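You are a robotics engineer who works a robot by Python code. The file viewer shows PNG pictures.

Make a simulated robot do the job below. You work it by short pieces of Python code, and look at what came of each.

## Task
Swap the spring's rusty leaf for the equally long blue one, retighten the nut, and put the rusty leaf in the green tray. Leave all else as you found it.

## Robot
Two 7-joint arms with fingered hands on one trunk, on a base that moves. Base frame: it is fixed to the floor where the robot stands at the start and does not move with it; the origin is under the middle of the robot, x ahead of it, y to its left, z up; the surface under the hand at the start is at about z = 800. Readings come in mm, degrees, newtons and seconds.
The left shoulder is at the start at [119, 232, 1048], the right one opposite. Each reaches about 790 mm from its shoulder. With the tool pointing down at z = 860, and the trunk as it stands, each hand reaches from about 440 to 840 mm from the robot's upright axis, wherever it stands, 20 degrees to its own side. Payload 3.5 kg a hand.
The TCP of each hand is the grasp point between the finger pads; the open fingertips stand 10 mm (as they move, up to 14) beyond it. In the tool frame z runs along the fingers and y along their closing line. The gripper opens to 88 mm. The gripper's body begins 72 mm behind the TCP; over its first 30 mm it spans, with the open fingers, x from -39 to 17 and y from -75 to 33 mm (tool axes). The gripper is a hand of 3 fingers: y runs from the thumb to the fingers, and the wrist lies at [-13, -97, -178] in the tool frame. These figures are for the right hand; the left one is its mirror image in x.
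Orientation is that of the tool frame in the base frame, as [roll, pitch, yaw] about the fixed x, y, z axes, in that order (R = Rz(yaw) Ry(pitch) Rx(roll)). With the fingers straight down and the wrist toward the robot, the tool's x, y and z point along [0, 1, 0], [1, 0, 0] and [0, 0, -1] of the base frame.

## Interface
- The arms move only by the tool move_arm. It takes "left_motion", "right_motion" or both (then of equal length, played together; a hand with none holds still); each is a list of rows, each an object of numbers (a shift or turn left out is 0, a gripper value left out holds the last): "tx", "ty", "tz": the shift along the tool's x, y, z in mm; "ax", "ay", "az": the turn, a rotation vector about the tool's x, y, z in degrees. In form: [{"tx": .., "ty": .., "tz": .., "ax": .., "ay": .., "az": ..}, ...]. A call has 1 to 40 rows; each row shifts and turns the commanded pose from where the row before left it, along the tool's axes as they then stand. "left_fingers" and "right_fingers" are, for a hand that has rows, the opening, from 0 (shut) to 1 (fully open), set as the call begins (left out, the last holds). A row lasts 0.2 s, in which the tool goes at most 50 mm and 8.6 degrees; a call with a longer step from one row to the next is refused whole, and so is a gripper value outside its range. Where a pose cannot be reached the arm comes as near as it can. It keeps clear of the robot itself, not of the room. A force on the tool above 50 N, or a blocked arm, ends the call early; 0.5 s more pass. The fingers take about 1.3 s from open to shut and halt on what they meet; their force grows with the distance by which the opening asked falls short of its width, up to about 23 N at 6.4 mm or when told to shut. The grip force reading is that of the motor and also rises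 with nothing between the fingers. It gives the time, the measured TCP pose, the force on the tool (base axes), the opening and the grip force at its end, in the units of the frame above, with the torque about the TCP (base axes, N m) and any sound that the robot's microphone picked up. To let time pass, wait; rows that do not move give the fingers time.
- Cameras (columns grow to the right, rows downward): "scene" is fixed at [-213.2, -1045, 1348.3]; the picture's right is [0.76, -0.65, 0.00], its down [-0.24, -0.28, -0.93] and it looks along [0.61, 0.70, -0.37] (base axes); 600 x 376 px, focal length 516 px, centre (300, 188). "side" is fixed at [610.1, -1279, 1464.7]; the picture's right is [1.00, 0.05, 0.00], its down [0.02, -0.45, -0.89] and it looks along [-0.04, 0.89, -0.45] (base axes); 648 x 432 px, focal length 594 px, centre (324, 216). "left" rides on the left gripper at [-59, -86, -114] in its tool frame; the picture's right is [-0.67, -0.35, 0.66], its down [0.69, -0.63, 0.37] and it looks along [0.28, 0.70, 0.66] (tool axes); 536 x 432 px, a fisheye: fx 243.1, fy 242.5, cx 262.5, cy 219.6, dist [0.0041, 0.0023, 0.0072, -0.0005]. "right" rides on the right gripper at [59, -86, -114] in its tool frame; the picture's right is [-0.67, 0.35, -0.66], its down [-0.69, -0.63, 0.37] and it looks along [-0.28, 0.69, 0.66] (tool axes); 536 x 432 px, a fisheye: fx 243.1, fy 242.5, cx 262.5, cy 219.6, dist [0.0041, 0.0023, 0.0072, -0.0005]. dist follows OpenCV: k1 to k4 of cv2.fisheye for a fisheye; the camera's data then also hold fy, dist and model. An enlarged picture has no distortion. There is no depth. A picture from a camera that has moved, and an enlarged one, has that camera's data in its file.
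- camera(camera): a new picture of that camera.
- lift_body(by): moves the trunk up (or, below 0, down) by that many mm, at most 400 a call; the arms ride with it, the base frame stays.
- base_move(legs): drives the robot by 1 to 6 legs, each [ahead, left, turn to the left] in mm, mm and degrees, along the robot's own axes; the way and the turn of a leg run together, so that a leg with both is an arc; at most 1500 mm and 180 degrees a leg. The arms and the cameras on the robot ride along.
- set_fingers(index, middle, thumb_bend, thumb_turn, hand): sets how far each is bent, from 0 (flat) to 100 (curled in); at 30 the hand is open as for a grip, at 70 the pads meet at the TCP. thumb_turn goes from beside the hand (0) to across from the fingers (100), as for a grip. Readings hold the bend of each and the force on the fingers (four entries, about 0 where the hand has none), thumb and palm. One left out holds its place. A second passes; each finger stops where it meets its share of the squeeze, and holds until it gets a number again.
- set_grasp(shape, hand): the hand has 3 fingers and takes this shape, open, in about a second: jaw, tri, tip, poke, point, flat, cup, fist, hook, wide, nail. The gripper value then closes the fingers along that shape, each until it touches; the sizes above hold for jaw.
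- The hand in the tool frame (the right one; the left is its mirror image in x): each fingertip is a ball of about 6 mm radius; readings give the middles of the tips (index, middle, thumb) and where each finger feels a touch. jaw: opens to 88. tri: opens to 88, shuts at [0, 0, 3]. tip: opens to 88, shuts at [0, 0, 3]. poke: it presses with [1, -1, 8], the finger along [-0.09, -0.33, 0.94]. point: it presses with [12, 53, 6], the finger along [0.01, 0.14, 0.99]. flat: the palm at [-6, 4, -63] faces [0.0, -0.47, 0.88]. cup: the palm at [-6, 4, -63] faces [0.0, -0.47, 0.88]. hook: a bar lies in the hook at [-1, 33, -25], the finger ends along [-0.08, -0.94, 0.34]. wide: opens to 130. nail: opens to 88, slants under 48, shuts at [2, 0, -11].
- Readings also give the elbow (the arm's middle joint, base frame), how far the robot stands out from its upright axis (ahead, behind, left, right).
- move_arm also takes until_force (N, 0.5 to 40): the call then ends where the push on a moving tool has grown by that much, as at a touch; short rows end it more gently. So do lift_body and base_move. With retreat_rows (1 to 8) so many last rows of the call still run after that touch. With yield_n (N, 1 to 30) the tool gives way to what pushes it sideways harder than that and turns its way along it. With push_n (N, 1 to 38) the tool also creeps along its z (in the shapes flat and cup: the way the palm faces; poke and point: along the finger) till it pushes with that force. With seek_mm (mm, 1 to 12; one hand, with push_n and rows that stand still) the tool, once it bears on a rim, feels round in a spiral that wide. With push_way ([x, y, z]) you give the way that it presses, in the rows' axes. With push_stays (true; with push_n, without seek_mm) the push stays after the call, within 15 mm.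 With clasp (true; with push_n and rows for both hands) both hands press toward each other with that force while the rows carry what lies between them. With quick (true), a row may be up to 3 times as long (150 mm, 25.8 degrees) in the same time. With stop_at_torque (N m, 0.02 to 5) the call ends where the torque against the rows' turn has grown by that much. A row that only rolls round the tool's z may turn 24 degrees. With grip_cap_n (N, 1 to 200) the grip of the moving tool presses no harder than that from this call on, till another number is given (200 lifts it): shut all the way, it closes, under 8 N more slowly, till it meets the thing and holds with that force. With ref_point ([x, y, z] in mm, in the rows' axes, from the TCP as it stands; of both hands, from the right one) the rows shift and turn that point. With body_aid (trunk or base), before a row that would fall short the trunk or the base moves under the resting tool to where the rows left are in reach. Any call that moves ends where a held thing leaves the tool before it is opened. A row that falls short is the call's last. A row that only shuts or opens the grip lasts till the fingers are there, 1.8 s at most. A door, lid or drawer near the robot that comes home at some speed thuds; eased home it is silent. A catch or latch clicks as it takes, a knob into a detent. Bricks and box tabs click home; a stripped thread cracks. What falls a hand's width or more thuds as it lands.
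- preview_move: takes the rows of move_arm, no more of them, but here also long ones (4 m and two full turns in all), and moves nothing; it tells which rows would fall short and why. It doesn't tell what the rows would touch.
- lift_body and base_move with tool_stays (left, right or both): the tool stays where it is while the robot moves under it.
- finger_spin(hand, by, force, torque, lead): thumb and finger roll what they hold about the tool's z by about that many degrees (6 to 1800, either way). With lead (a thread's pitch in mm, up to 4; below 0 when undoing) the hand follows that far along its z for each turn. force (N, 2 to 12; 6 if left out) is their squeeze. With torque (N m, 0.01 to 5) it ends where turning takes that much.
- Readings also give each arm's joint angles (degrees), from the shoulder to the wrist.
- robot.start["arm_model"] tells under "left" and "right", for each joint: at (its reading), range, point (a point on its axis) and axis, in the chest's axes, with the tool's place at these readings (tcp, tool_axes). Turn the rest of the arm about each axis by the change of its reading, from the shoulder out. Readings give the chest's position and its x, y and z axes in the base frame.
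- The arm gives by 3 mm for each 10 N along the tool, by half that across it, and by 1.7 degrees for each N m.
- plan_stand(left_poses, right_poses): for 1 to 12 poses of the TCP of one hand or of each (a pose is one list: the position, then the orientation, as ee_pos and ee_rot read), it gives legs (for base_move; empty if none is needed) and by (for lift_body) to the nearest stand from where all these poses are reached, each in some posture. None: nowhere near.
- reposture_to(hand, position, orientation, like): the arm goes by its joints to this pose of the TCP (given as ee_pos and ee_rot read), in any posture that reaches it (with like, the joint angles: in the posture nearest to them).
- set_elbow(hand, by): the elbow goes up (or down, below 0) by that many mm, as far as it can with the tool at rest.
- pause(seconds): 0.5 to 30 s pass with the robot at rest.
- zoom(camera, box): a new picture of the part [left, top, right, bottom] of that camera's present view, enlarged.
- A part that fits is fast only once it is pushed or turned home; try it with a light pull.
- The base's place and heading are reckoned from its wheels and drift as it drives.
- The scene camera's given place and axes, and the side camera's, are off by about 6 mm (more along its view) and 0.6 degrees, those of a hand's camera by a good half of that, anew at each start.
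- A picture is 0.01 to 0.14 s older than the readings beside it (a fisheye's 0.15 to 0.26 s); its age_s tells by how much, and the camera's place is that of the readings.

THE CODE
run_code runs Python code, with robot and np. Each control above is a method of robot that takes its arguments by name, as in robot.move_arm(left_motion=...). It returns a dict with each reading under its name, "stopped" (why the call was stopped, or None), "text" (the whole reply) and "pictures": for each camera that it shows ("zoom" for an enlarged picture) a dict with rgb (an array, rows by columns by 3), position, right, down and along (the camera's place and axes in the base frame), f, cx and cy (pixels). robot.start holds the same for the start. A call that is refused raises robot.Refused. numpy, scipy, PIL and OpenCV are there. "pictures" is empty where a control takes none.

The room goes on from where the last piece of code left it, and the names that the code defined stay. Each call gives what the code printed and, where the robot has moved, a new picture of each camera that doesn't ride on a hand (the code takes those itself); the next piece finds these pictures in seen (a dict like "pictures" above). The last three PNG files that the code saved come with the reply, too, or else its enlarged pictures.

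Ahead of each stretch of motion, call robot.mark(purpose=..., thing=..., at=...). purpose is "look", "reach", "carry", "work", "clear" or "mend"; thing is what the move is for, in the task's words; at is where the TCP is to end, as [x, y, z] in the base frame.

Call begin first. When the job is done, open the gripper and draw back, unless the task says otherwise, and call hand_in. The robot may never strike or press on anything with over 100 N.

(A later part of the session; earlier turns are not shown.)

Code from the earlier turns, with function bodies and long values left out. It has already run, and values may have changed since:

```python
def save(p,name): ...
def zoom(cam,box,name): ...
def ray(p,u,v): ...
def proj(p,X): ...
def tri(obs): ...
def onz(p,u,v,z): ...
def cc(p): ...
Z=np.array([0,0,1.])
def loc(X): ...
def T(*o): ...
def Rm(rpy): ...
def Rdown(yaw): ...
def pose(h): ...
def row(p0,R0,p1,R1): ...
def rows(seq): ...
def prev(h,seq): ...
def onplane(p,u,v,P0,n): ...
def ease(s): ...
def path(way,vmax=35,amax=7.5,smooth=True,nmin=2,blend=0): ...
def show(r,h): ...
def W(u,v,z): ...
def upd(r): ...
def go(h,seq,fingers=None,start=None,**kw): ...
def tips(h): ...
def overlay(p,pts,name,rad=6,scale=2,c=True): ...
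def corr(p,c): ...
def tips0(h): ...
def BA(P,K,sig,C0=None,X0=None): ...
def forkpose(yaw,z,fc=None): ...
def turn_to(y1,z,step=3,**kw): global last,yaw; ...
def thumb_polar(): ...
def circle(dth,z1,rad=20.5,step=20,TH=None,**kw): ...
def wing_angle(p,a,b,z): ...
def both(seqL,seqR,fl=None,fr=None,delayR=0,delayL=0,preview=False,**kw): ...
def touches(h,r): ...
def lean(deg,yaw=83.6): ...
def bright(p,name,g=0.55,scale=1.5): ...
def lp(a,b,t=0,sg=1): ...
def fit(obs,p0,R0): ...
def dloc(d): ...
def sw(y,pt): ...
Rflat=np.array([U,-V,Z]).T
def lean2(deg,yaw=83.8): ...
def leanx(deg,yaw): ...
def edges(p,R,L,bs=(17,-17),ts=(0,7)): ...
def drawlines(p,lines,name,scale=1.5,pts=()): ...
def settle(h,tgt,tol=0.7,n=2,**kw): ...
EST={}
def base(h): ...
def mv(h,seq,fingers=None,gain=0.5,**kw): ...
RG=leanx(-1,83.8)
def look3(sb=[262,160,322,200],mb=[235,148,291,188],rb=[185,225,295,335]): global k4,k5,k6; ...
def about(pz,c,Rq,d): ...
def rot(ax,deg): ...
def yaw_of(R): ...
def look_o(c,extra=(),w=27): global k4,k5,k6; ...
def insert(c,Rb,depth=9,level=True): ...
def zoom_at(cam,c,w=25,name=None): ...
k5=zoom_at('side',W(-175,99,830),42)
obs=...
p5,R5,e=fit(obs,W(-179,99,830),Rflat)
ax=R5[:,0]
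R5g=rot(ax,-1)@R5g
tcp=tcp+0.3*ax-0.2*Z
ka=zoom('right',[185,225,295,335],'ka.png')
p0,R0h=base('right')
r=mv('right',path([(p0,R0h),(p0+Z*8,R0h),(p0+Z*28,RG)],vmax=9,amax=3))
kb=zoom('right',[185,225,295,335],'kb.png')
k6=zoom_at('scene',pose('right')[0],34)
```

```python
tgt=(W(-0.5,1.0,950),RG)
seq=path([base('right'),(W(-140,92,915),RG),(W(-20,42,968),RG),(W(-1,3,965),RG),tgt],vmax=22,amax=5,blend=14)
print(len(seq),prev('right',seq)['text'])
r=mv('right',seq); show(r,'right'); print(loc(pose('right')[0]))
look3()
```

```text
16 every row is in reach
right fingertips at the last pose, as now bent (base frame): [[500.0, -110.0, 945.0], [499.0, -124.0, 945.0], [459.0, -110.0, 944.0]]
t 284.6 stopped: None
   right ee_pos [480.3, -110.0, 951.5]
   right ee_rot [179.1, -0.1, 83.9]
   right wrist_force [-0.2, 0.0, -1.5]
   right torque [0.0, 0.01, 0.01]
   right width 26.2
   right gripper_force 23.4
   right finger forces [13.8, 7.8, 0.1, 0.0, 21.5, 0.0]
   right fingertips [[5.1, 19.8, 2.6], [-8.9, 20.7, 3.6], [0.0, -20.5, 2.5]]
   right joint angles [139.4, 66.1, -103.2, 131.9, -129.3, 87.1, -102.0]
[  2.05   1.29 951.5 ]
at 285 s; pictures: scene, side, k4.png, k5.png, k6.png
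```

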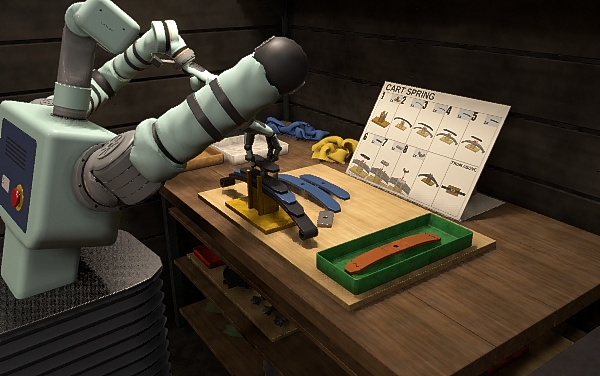

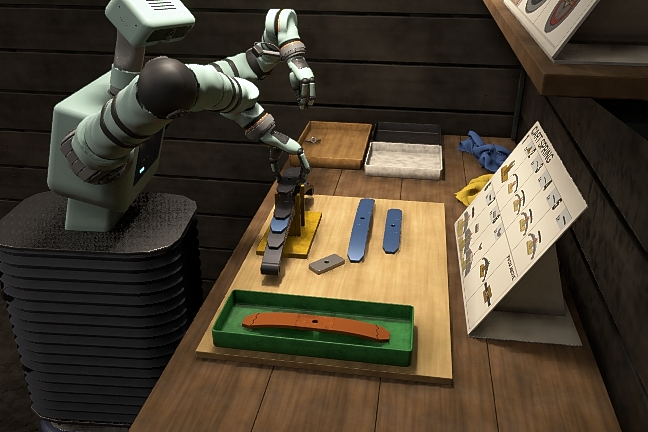

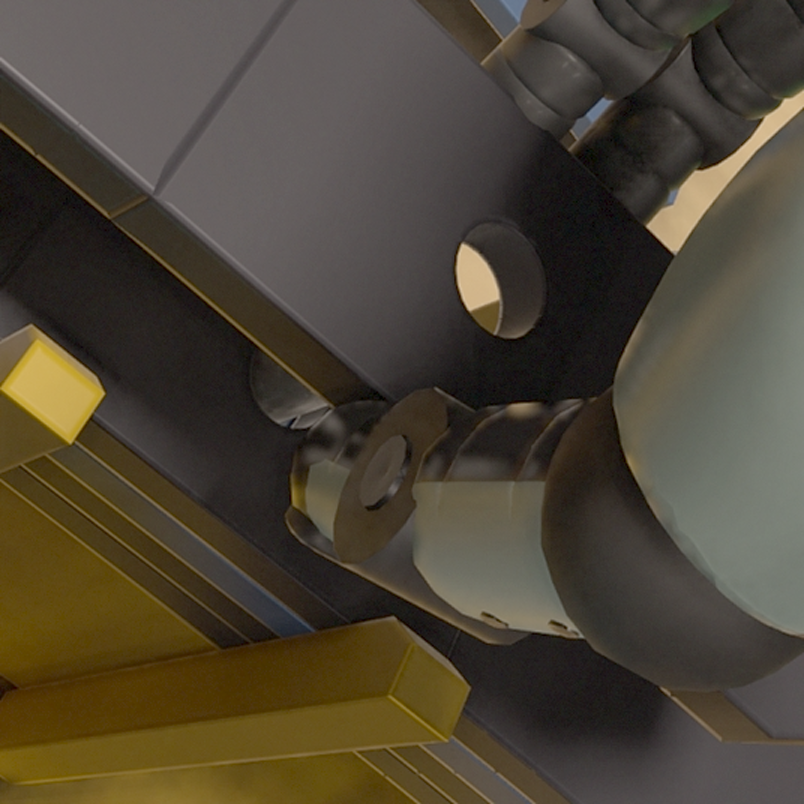

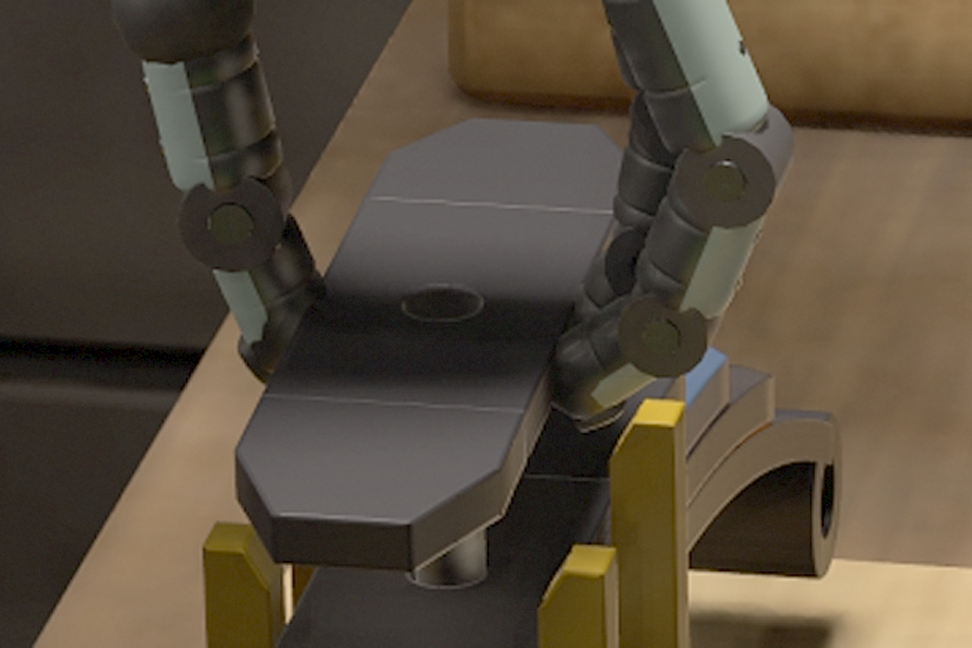

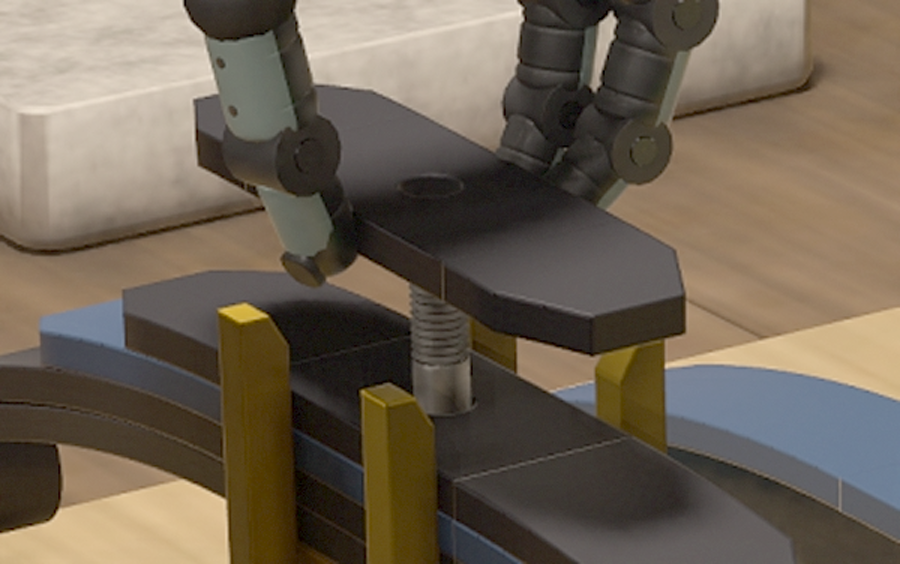

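```python
obs=[(k5,1.5,lp(32,17),(369,198)),(k5,1.5,lp(-32,17),(265,396)),(k5,1.5,lp(-32,-17),(524,411)),(k5,1.5,lp(0,0),(442,303)),(k5,1.5,lp(-64,9),(271,516)),(k5,1.5,lp(-64,-9),(411,525)),
(k6,1.5,lp(0,0),(432,186)),(k6,1.5,lp(-32,17),(443,261)),(k6,1.5,lp(-64,9),(593,317)),(k6,1.5,lp(-64,-9),(684,296)),(k6,1.5,lp(64,9),(195,100))]
pb,Rb,e=fit(obs,W(0,0,950),Rflat); print(loc(pb),e,[dloc(Rb[:,i]) for i in range(3)])
c=pb+Rb@[0,0,-7]; print('hole bottom',loc(c))
BT=W(-0.3,-0.4,939.6)
if e.max()<1.6 and np.linalg.norm((BT-c)[:2])<4:
    r=insert(c,Rb); look3()
```

```text
[  0.37  -0.25 953.15] [0.07 0.04 0.34 0.19 0.15 0.06 0.13 0.18 0.32 0.28 0.06] [array([ 1.  , -0.  ,  0.02]), array([-0., -1.,  0.]), array([-0.02,  0.  ,  1.  ])]
hole bottom [  0.49  -0.27 946.15]
shift [-0.79 -0.13  0.  ] turn [-0.84 -0.03 -0.2 ] gap 6.547689358720845
t 289.8 stopped: None
   right ee_pos [478.7, -113.3, 934.5]
   right ee_rot [179.0, 0.5, 83.4]
   right wrist_force [0.0, -0.3, -1.9]
   right torque [0.0, -0.03, 0.02]
   right width 25.6
   right gripper_force 22.8
   right finger forces [13.6, 7.5, 0.1, 0.0, 21.1, 0.0]
   right fingertips [[4.5, 19.8, 2.5], [-8.7, 19.8, 3.4], [2.0, -21.1, 3.4]]
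   right joint angles [137.8, 64.8, -104.4, 132.5, -132.0, 87.3, -99.7]
[ -1.4    0.05 934.5 ] [  1.33   1.15 936.43]
at 291 s; pictures: scene, side, k4.png, k5.png, k6.png
```

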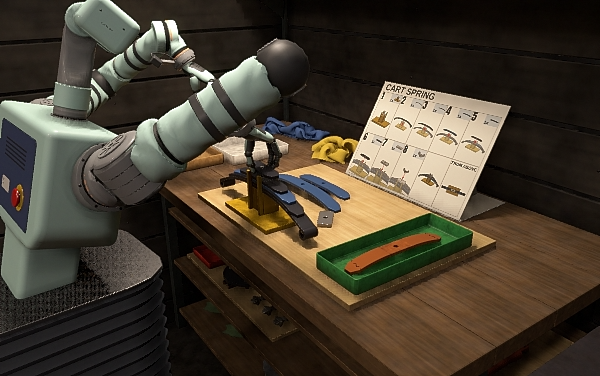

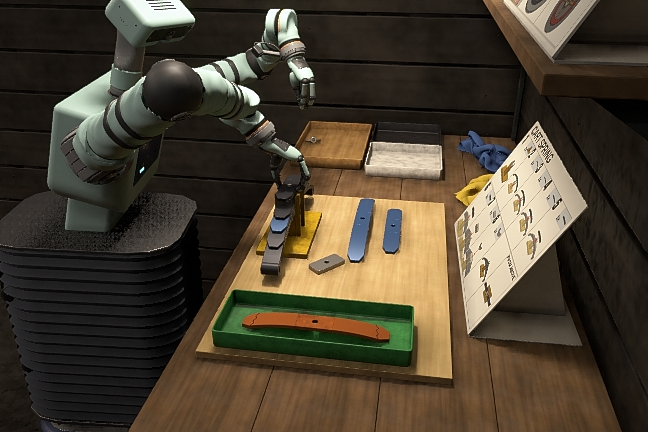

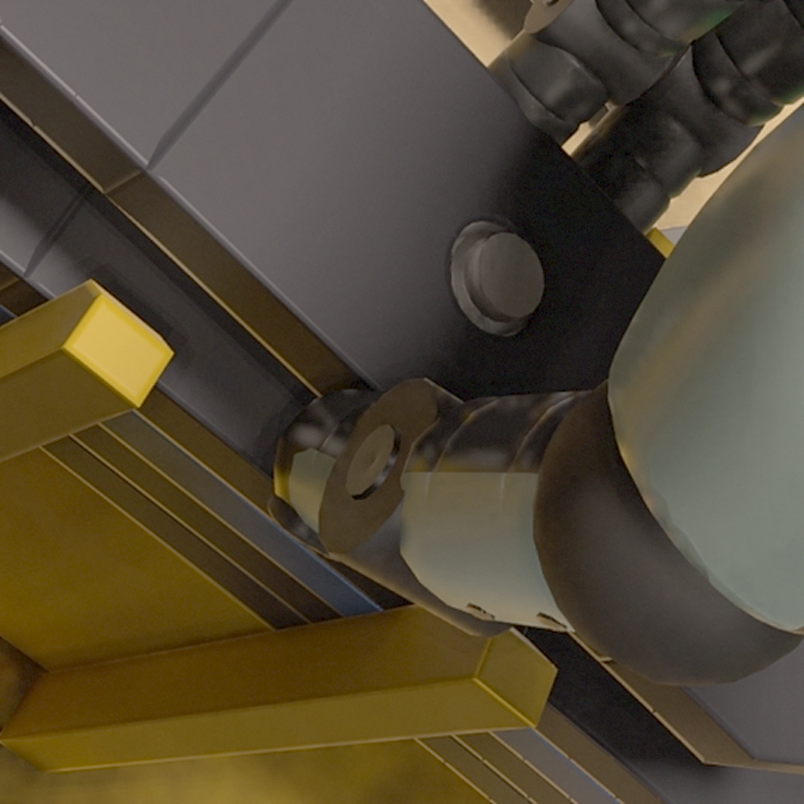

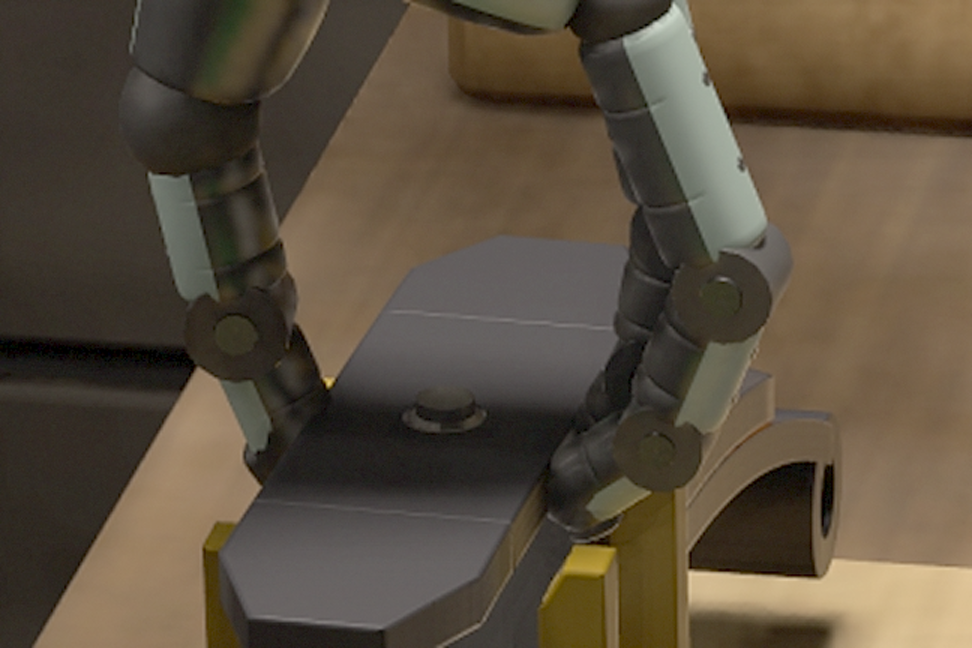

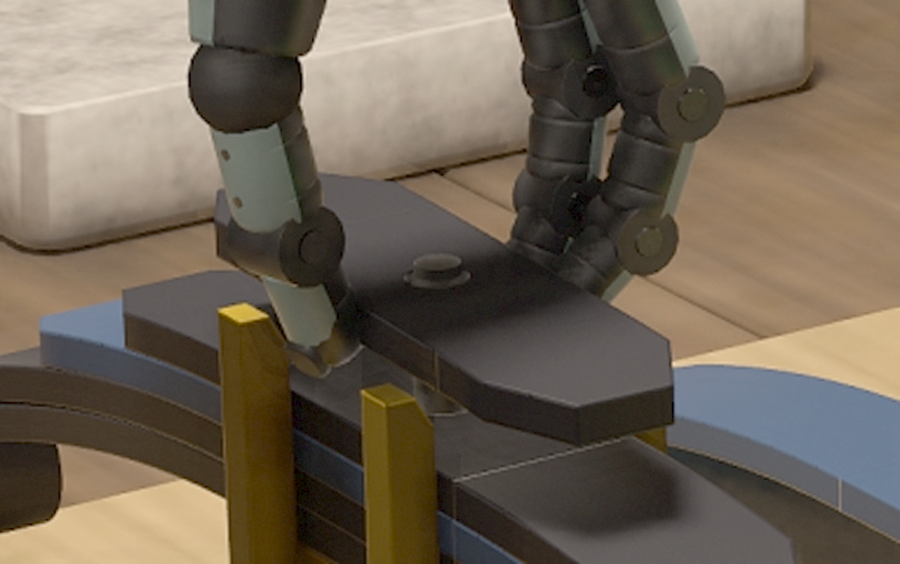

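```python
p0,R0h=pose('right'); EST['right']=(p0,R0h)
tgt=(W(-0.5,0.6,919.7),rot(Z,1.2)@R0h)
r=mv('right',path([(p0,R0h),(W(-0.5,0.6,931),tgt[1]),tgt],vmax=3),until_force=4); print(r['stopped'],loc(pose('right')[0]),r['right_wrist_force'])
k6=zoom('scene',[225,155,305,205],'k6.png'); k6['cam']='scene'; bright(k6,'k6.png')
pa=zoom_at('scene',W(-117,100,825),16,'pa.png'); pb_=zoom_at('side',W(-117,100,825),24,'pb.png')
```

```text
None [  0.04   1.3  919.8 ] [0.5, -0.6, -2.0]
at 296 s; pictures: scene, side, k6.png, pa.png, pb.png
```

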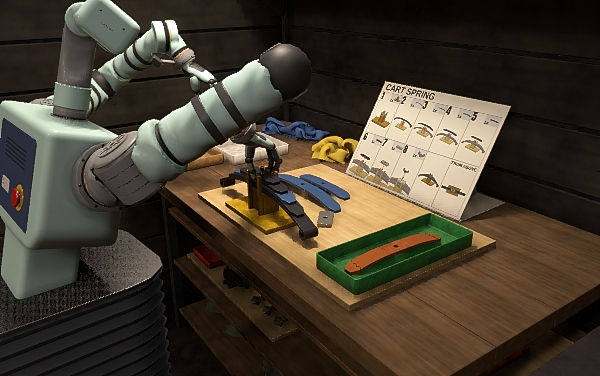

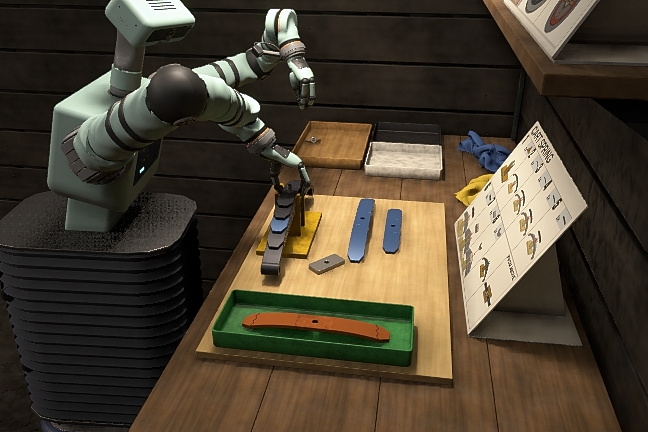

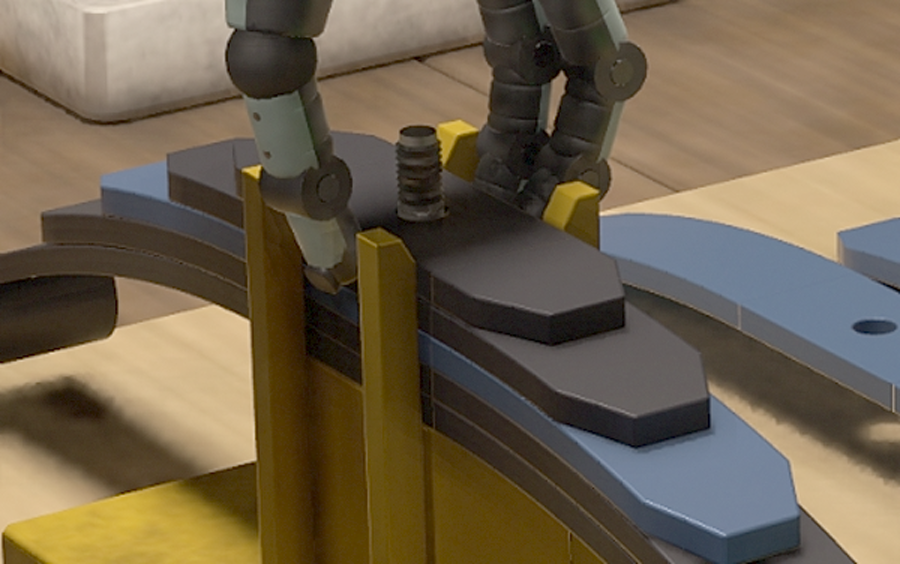

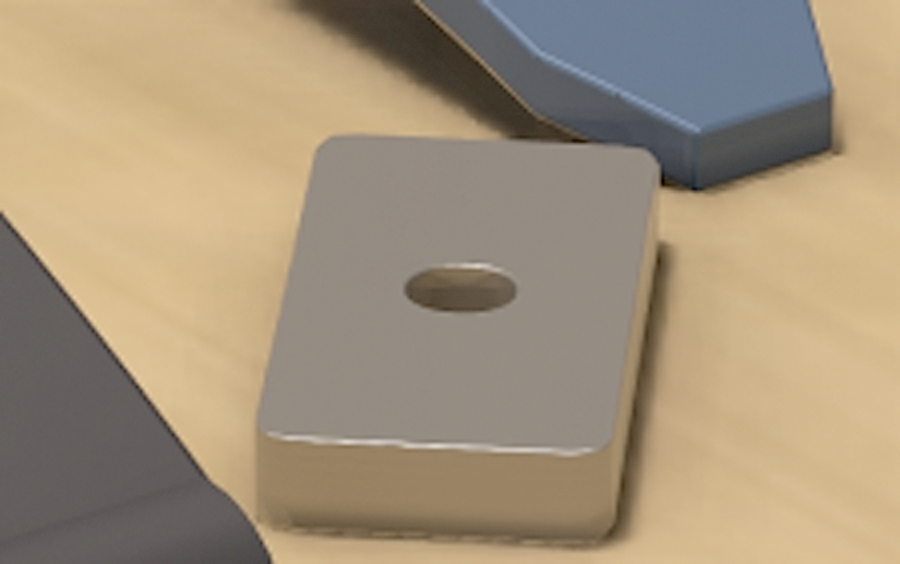

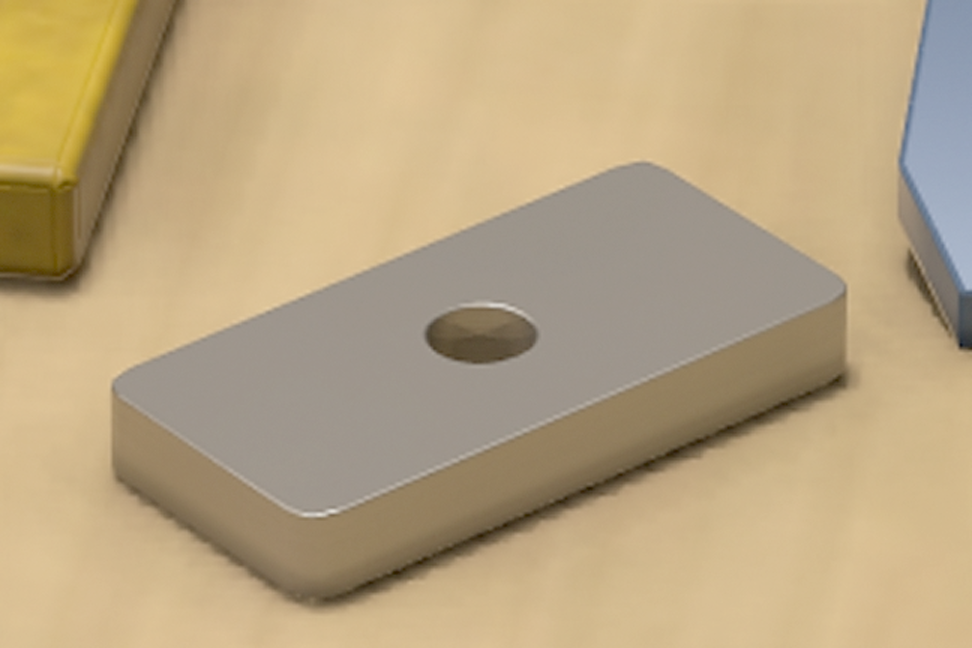

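```python
PH,e=tri([(cc(pa),461/1.5,288/1.5),(cc(pb_),481/1.5,333/1.5)]); print(loc(PH),e)
d=onz(cc(pb_),800/1.5,312/1.5,PH[2])-onz(cc(pb_),350/1.5,508/1.5,PH[2]); YP=np.degrees(np.arctan2(d[1],d[0]))
d=onz(cc(pa),314/1.5,160/1.5,PH[2])-onz(cc(pa),260/1.5,410/1.5,PH[2]); print(YP,np.degrees(np.arctan2(d[1],d[0])))
p0,R0h=pose('right'); EST['right']=(p0,R0h)
robot.mark(purpose='clear',thing='the short dark leaf',at=(p0+Z*42).tolist())
r=upd(robot.move_arm(right_motion=[dict(tz=0.7),{}],right_fingers=48/88)); print(r['right_width'],r['right_finger forces'],r['stopped'])
RP=leanx(-0.5,YP); HP=np.array([PH[0],PH[1],0]); offP=0.9*RP[:,0]+0.7*RP[:,1]; offP[2]=0
tgt=(HP+offP+Z*842,RP)
seq=path([base('right'),(p0+Z*22,R0h),(p0+Z*45,R0h),(W(-40,60,960),Rdown(70)),(HP+Z*885,RP),tgt],vmax=28,amax=6,blend=12)
pr=prev('right',seq+[(HP+Z*823,RP)]); print(len(seq),pr['text'])
if 'every row' in pr['text'] and r['right_width']>40 and e.max()<1:
    robot.mark(purpose='reach',thing='the plate',at=(HP+Z*824).tolist())
    r=mv('right',seq); print(r['stopped'],RP.T@(pose('right')[0]-tgt[0]))
    k4=zoom('right',[165,205,305,345],'k4.png'); k4['cam']='right'; overlay(k4,tips('right')+[PH],'o3.png',scale=1.5)
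    lv=zoom('left',[300,50,400,170],'lv.png'); lv['cam']='left'
```

```text
[-119.07   99.76  825.1 ] [0.06 0.06]
41.83944067002888 41.725758819069334
48.2 [0.0, 0.1, 0.0, 0.0, 0.0, 0.1] None
14 every row is in reach
right fingertips at the last pose, as now bent (base frame): [[589.0, -261.0, 821.0], [579.0, -269.0, 821.0], [545.0, -218.0, 821.0]]
None [ 1.97  1.1  -0.89]
at 302 s; pictures: scene, side, k4.png, o3.png, lv.png
```

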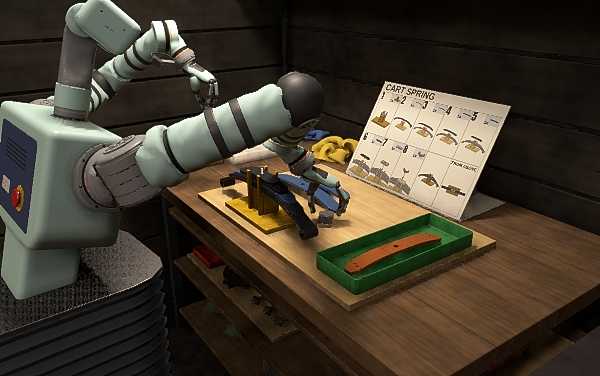

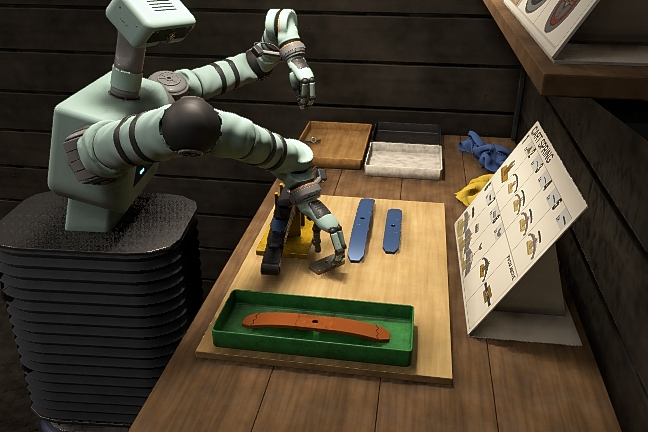

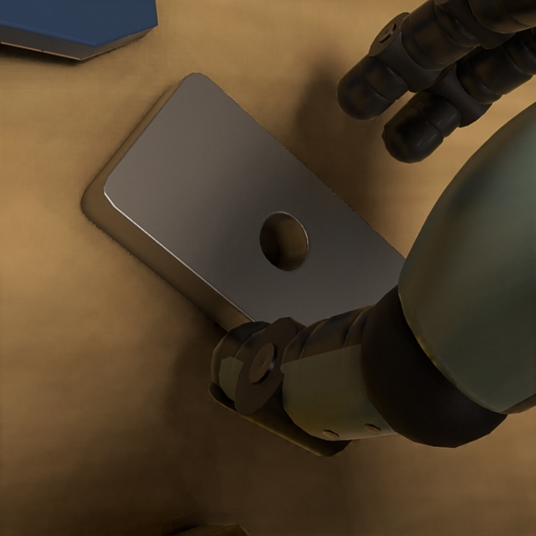

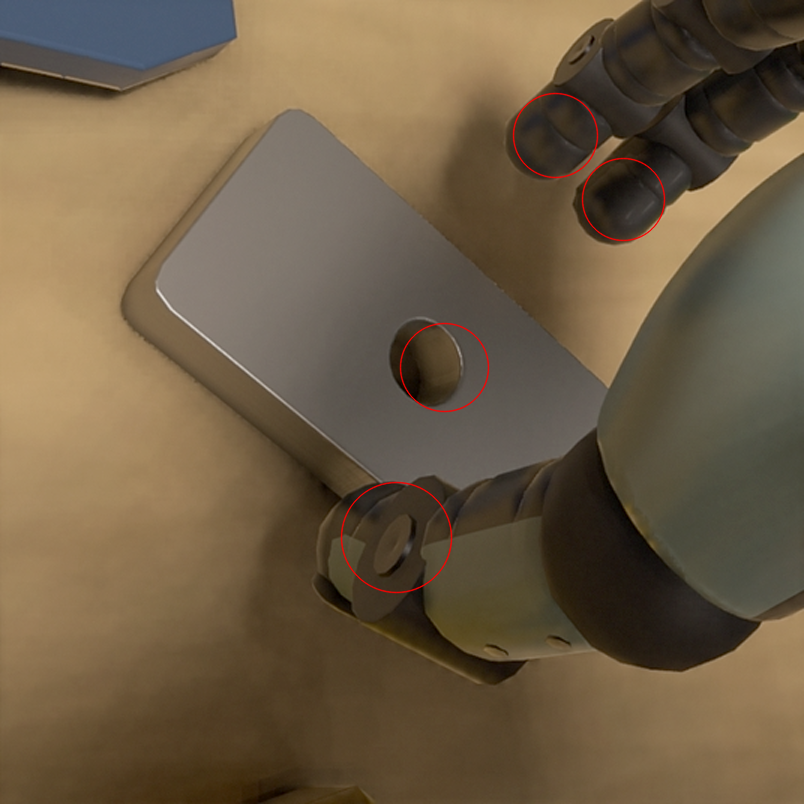

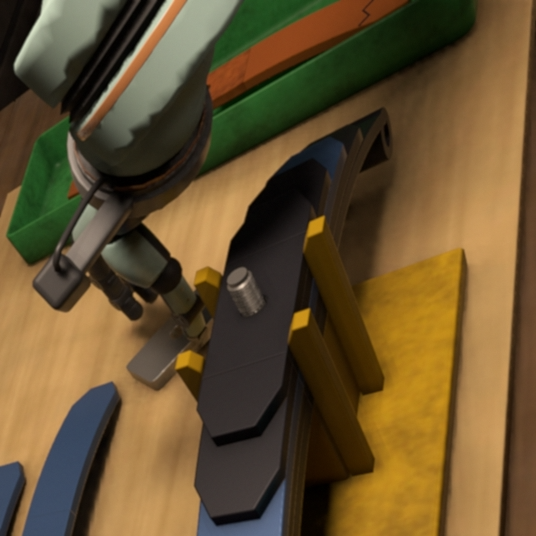

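```python
offP=1.6*RP[:,0]+1.0*RP[:,1]; offP[2]=0
r=mv('right',path([base('right'),(HP+offP+Z*829,RP)],vmax=4,smooth=False)+[(HP+offP+Z*z,RP) for z in(827,825.5,824.3,823.2,822.5)],until_force=2.5); print(r['stopped'],RP.T@(pose('right')[0]-HP-Z*824),pose('right')[0],r['right_wrist_force'],r['right_finger forces'])
look_o(PH,[PH])
```

```text
stopped in row 9 (right hand): the force on the tool changed by as much as was asked; the commanded pose now lies on the row's line, as far along as the tool got [ 0.67  1.71 -1.19] [ 566.7 -241.9  825.2] [-0.2, -0.6, -0.9] [0.0, 0.1, 0.0, 0.0, 0.1, 0.0]
at 306 s; pictures: scene, side, o1.png, o2.png, o3.png
```

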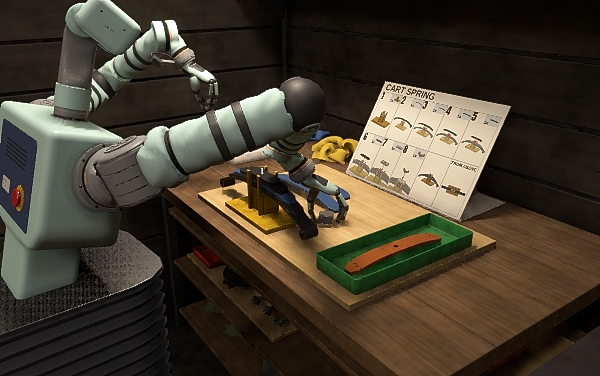

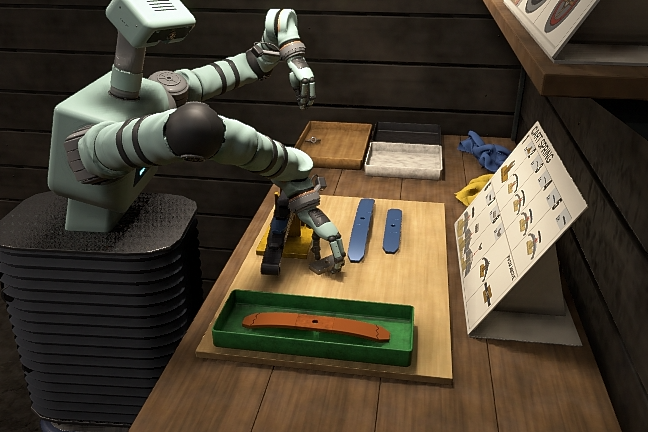

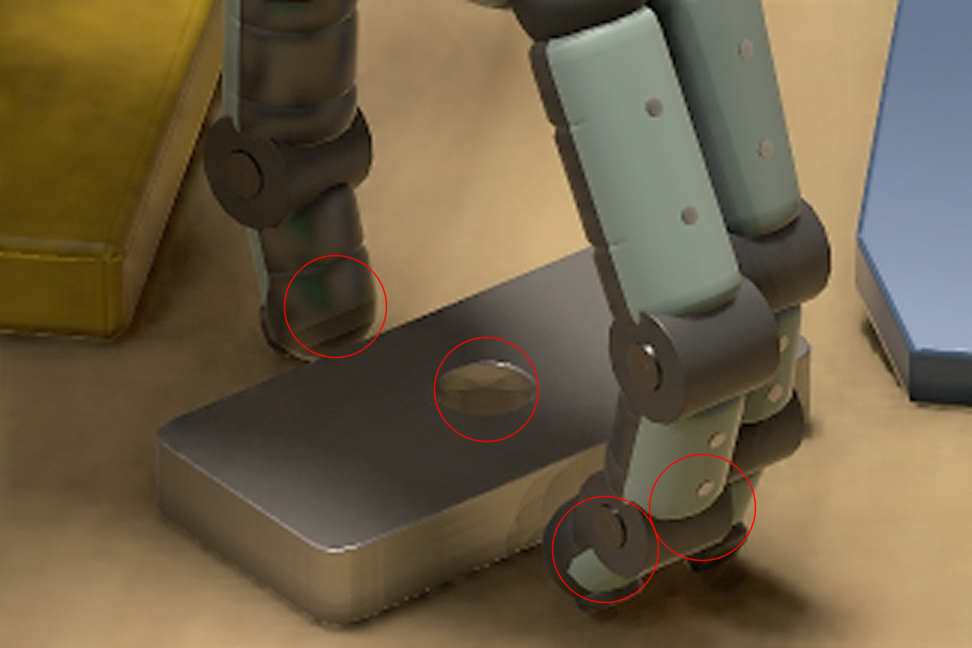

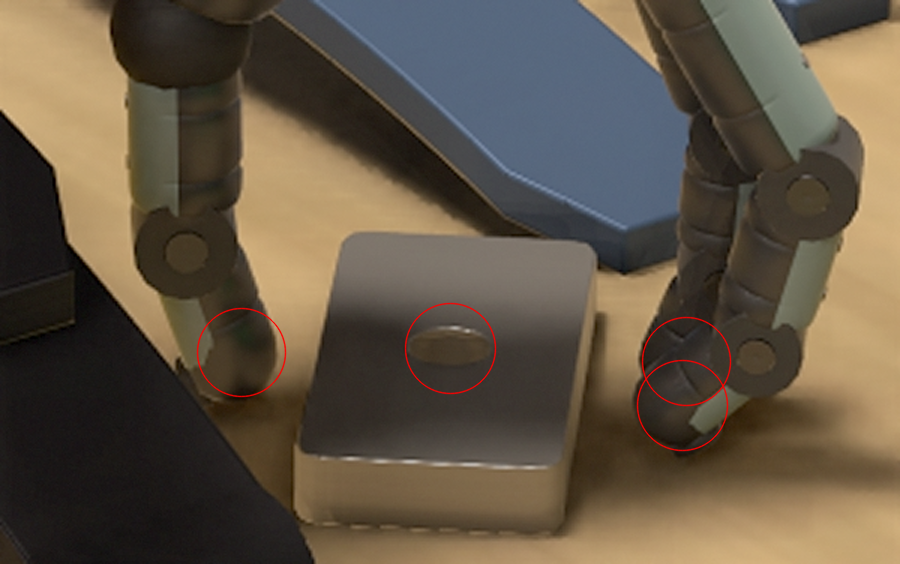

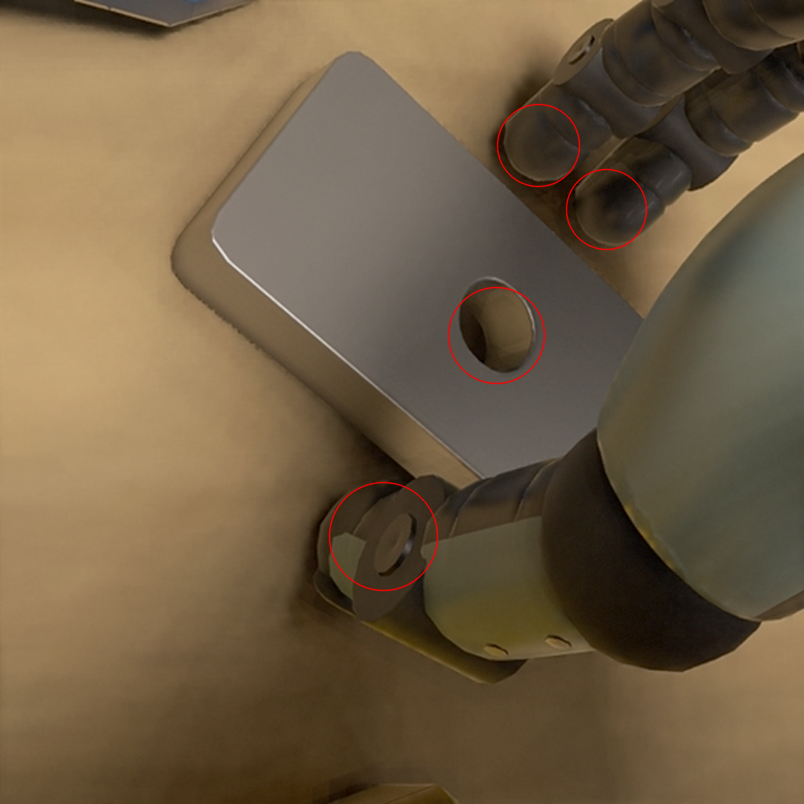

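```python
r=upd(robot.move_arm(right_motion=[dict(tz=0.9,ty=-0.6),{},{}],right_fingers=0)); show(r,'right'); print(r['right_touch'])
EST['right']=pose('right')
ka=zoom('right',[185,225,295,335],'ka.png'); ka['cam']='right'
robot.mark(purpose='carry',thing='the plate',at=W(0,0,931).tolist())
p0,R0h=base('right')
r=mv('right',path([(p0,R0h),(p0+Z*22,R0h)],vmax=8,amax=3)); show(r,'right'); print(r['right_touch'])
kb=zoom('right',[185,225,295,335],'kb.png'); kb['cam']='right'
k6=zoom_at('scene',pose('right')[0],22)
bright(ka,'ka.png');bright(kb,'kb.png')
```

```text
t 309.4 stopped: None
   right ee_pos [565.2, -241.9, 825.4]
   right ee_rot [179.5, -0.1, 41.8]
   right wrist_force [1.1, -0.6, 2.6]
   right torque [0.07, 0.02, 0.01]
   right width 30.3
   right gripper_force 8.8
   right finger forces [1.9, 1.2, 0.0, 0.0, 3.6, 0.0]
   right fingertips [[4.8, 19.9, 4.3], [-9.1, 19.9, 2.4], [-0.4, -25.1, 2.6]]
   right joint angles [122.8, 63.0, -116.2, 112.6, -139.7, 92.1, -80.0]
[[5.3, 16.2, 5.3], [-9.7, 15.2, 2.7], [1.0, -22.9, 6.2]]
t 311.2 stopped: None
   right ee_pos [565.7, -240.2, 845.6]
   right ee_rot [179.4, -0.1, 41.8]
   right wrist_force [-0.1, 0.2, -1.7]
   right torque [-0.01, 0.01, 0.01]
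   right width 25.7
   right gripper_force 22.9
   right finger forces [14.5, 7.5, 0.0, 0.0, 22.0, 0.0]
   right fingertips [[3.7, 19.5, 2.1], [-9.1, 19.9, 2.4], [-0.7, -22.3, 2.4]]
   right joint angles [125.6, 64.1, -115.9, 113.1, -138.0, 93.6, -82.5]
[[3.9, 15.8, 2.9], [-8.7, 16.4, 3.0], [-0.5, -19.3, 2.2]]
at 312 s; pictures: scene, side, scene.png, ka.png, kb.png
```

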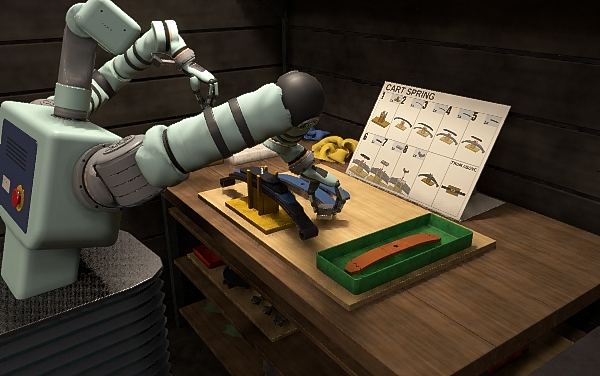

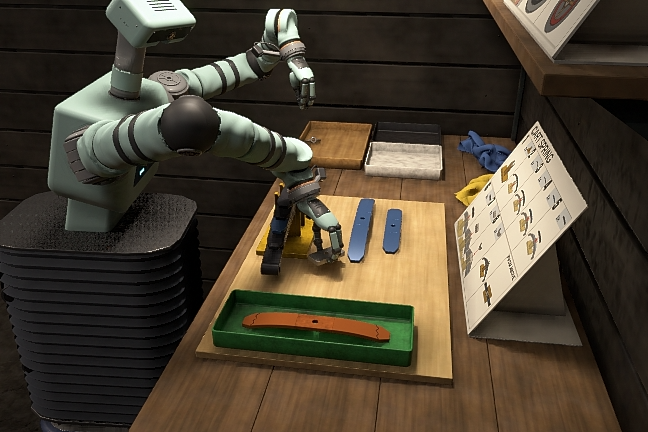

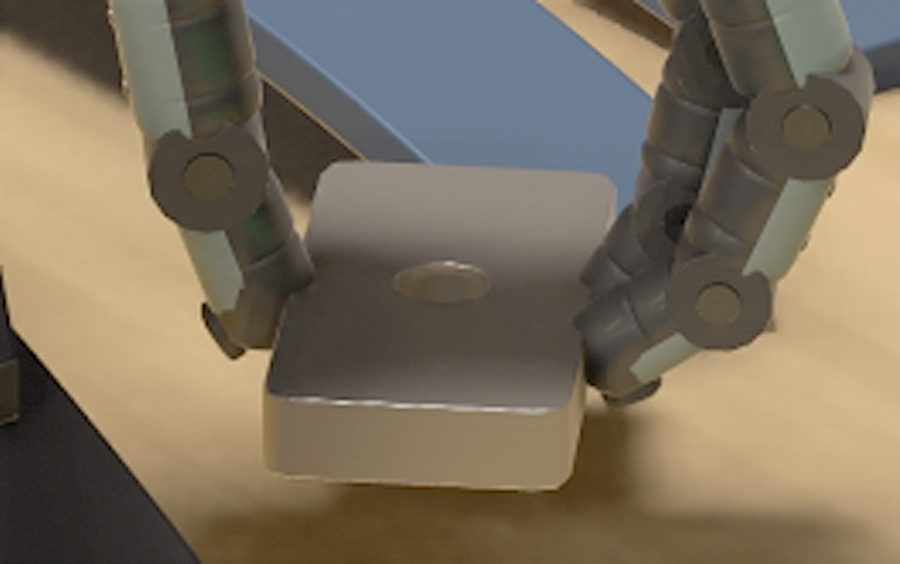

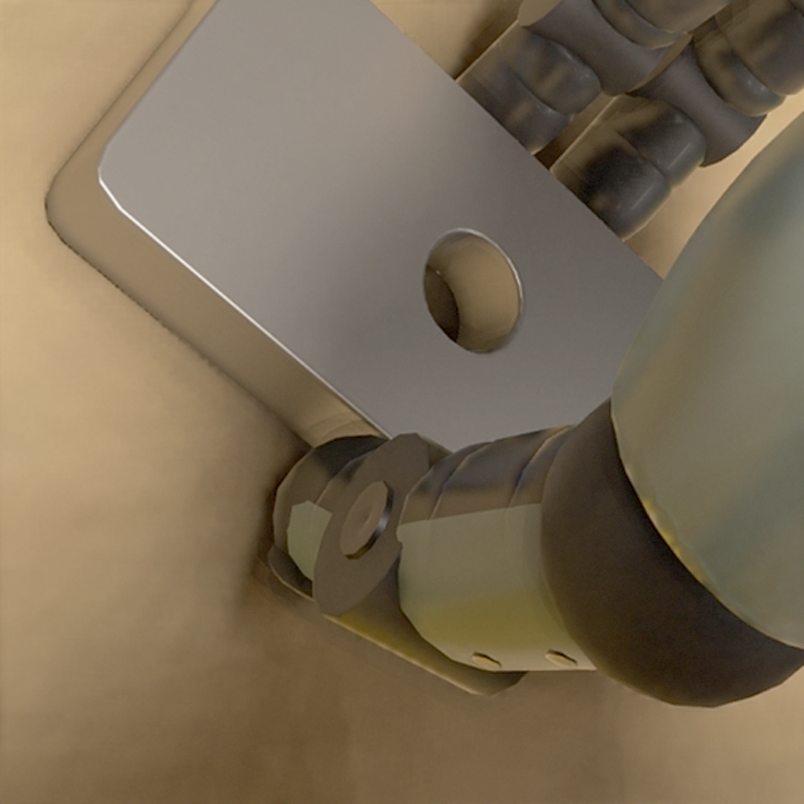

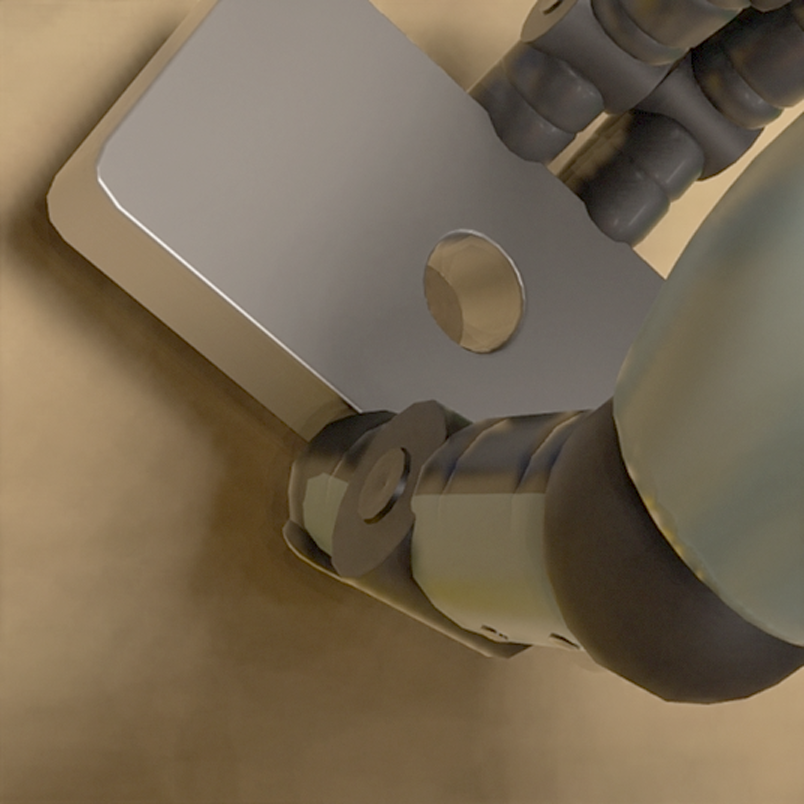

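```python
RG2=leanx(-0.5,83.8)
tgt=(W(-1.2,1.8,954),RG2)
seq=path([base('right'),(W(-100,95,915),leanx(-0.5,52)),(W(-16,40,971),leanx(-0.5,80)),(W(-1.5,3,968),RG2),tgt],vmax=22,amax=5.5,blend=14)
print(len(seq),prev('right',seq)['text'])
r=mv('right',seq); show(r,'right'); print(loc(pose('right')[0]))
look3()
```

```text
14 every row is in reach
right fingertips at the last pose, as now bent (base frame): [[499.0, -112.0, 951.0], [499.0, -125.0, 951.0], [458.0, -113.0, 952.0]]
t 316.7 stopped: None
   right ee_pos [481.0, -113.0, 953.1]
   right ee_rot [179.7, 0.3, 83.8]
   right wrist_force [-0.3, -0.5, -1.9]
   right torque [0.02, 0.01, -0.02]
   right width 24.9
   right gripper_force 22.7
   right finger forces [14.3, 7.8, 0.0, 0.0, 22.3, 0.1]
   right fingertips [[3.7, 19.5, 2.1], [-9.1, 19.9, 2.4], [-1.5, -22.0, 2.2]]
   right joint angles [140.1, 66.2, -103.5, 131.2, -127.9, 87.0, -103.2]
[ -0.86   2.31 953.1 ]
at 317 s; pictures: scene, side, k4.png, k5.png, k6.png
```

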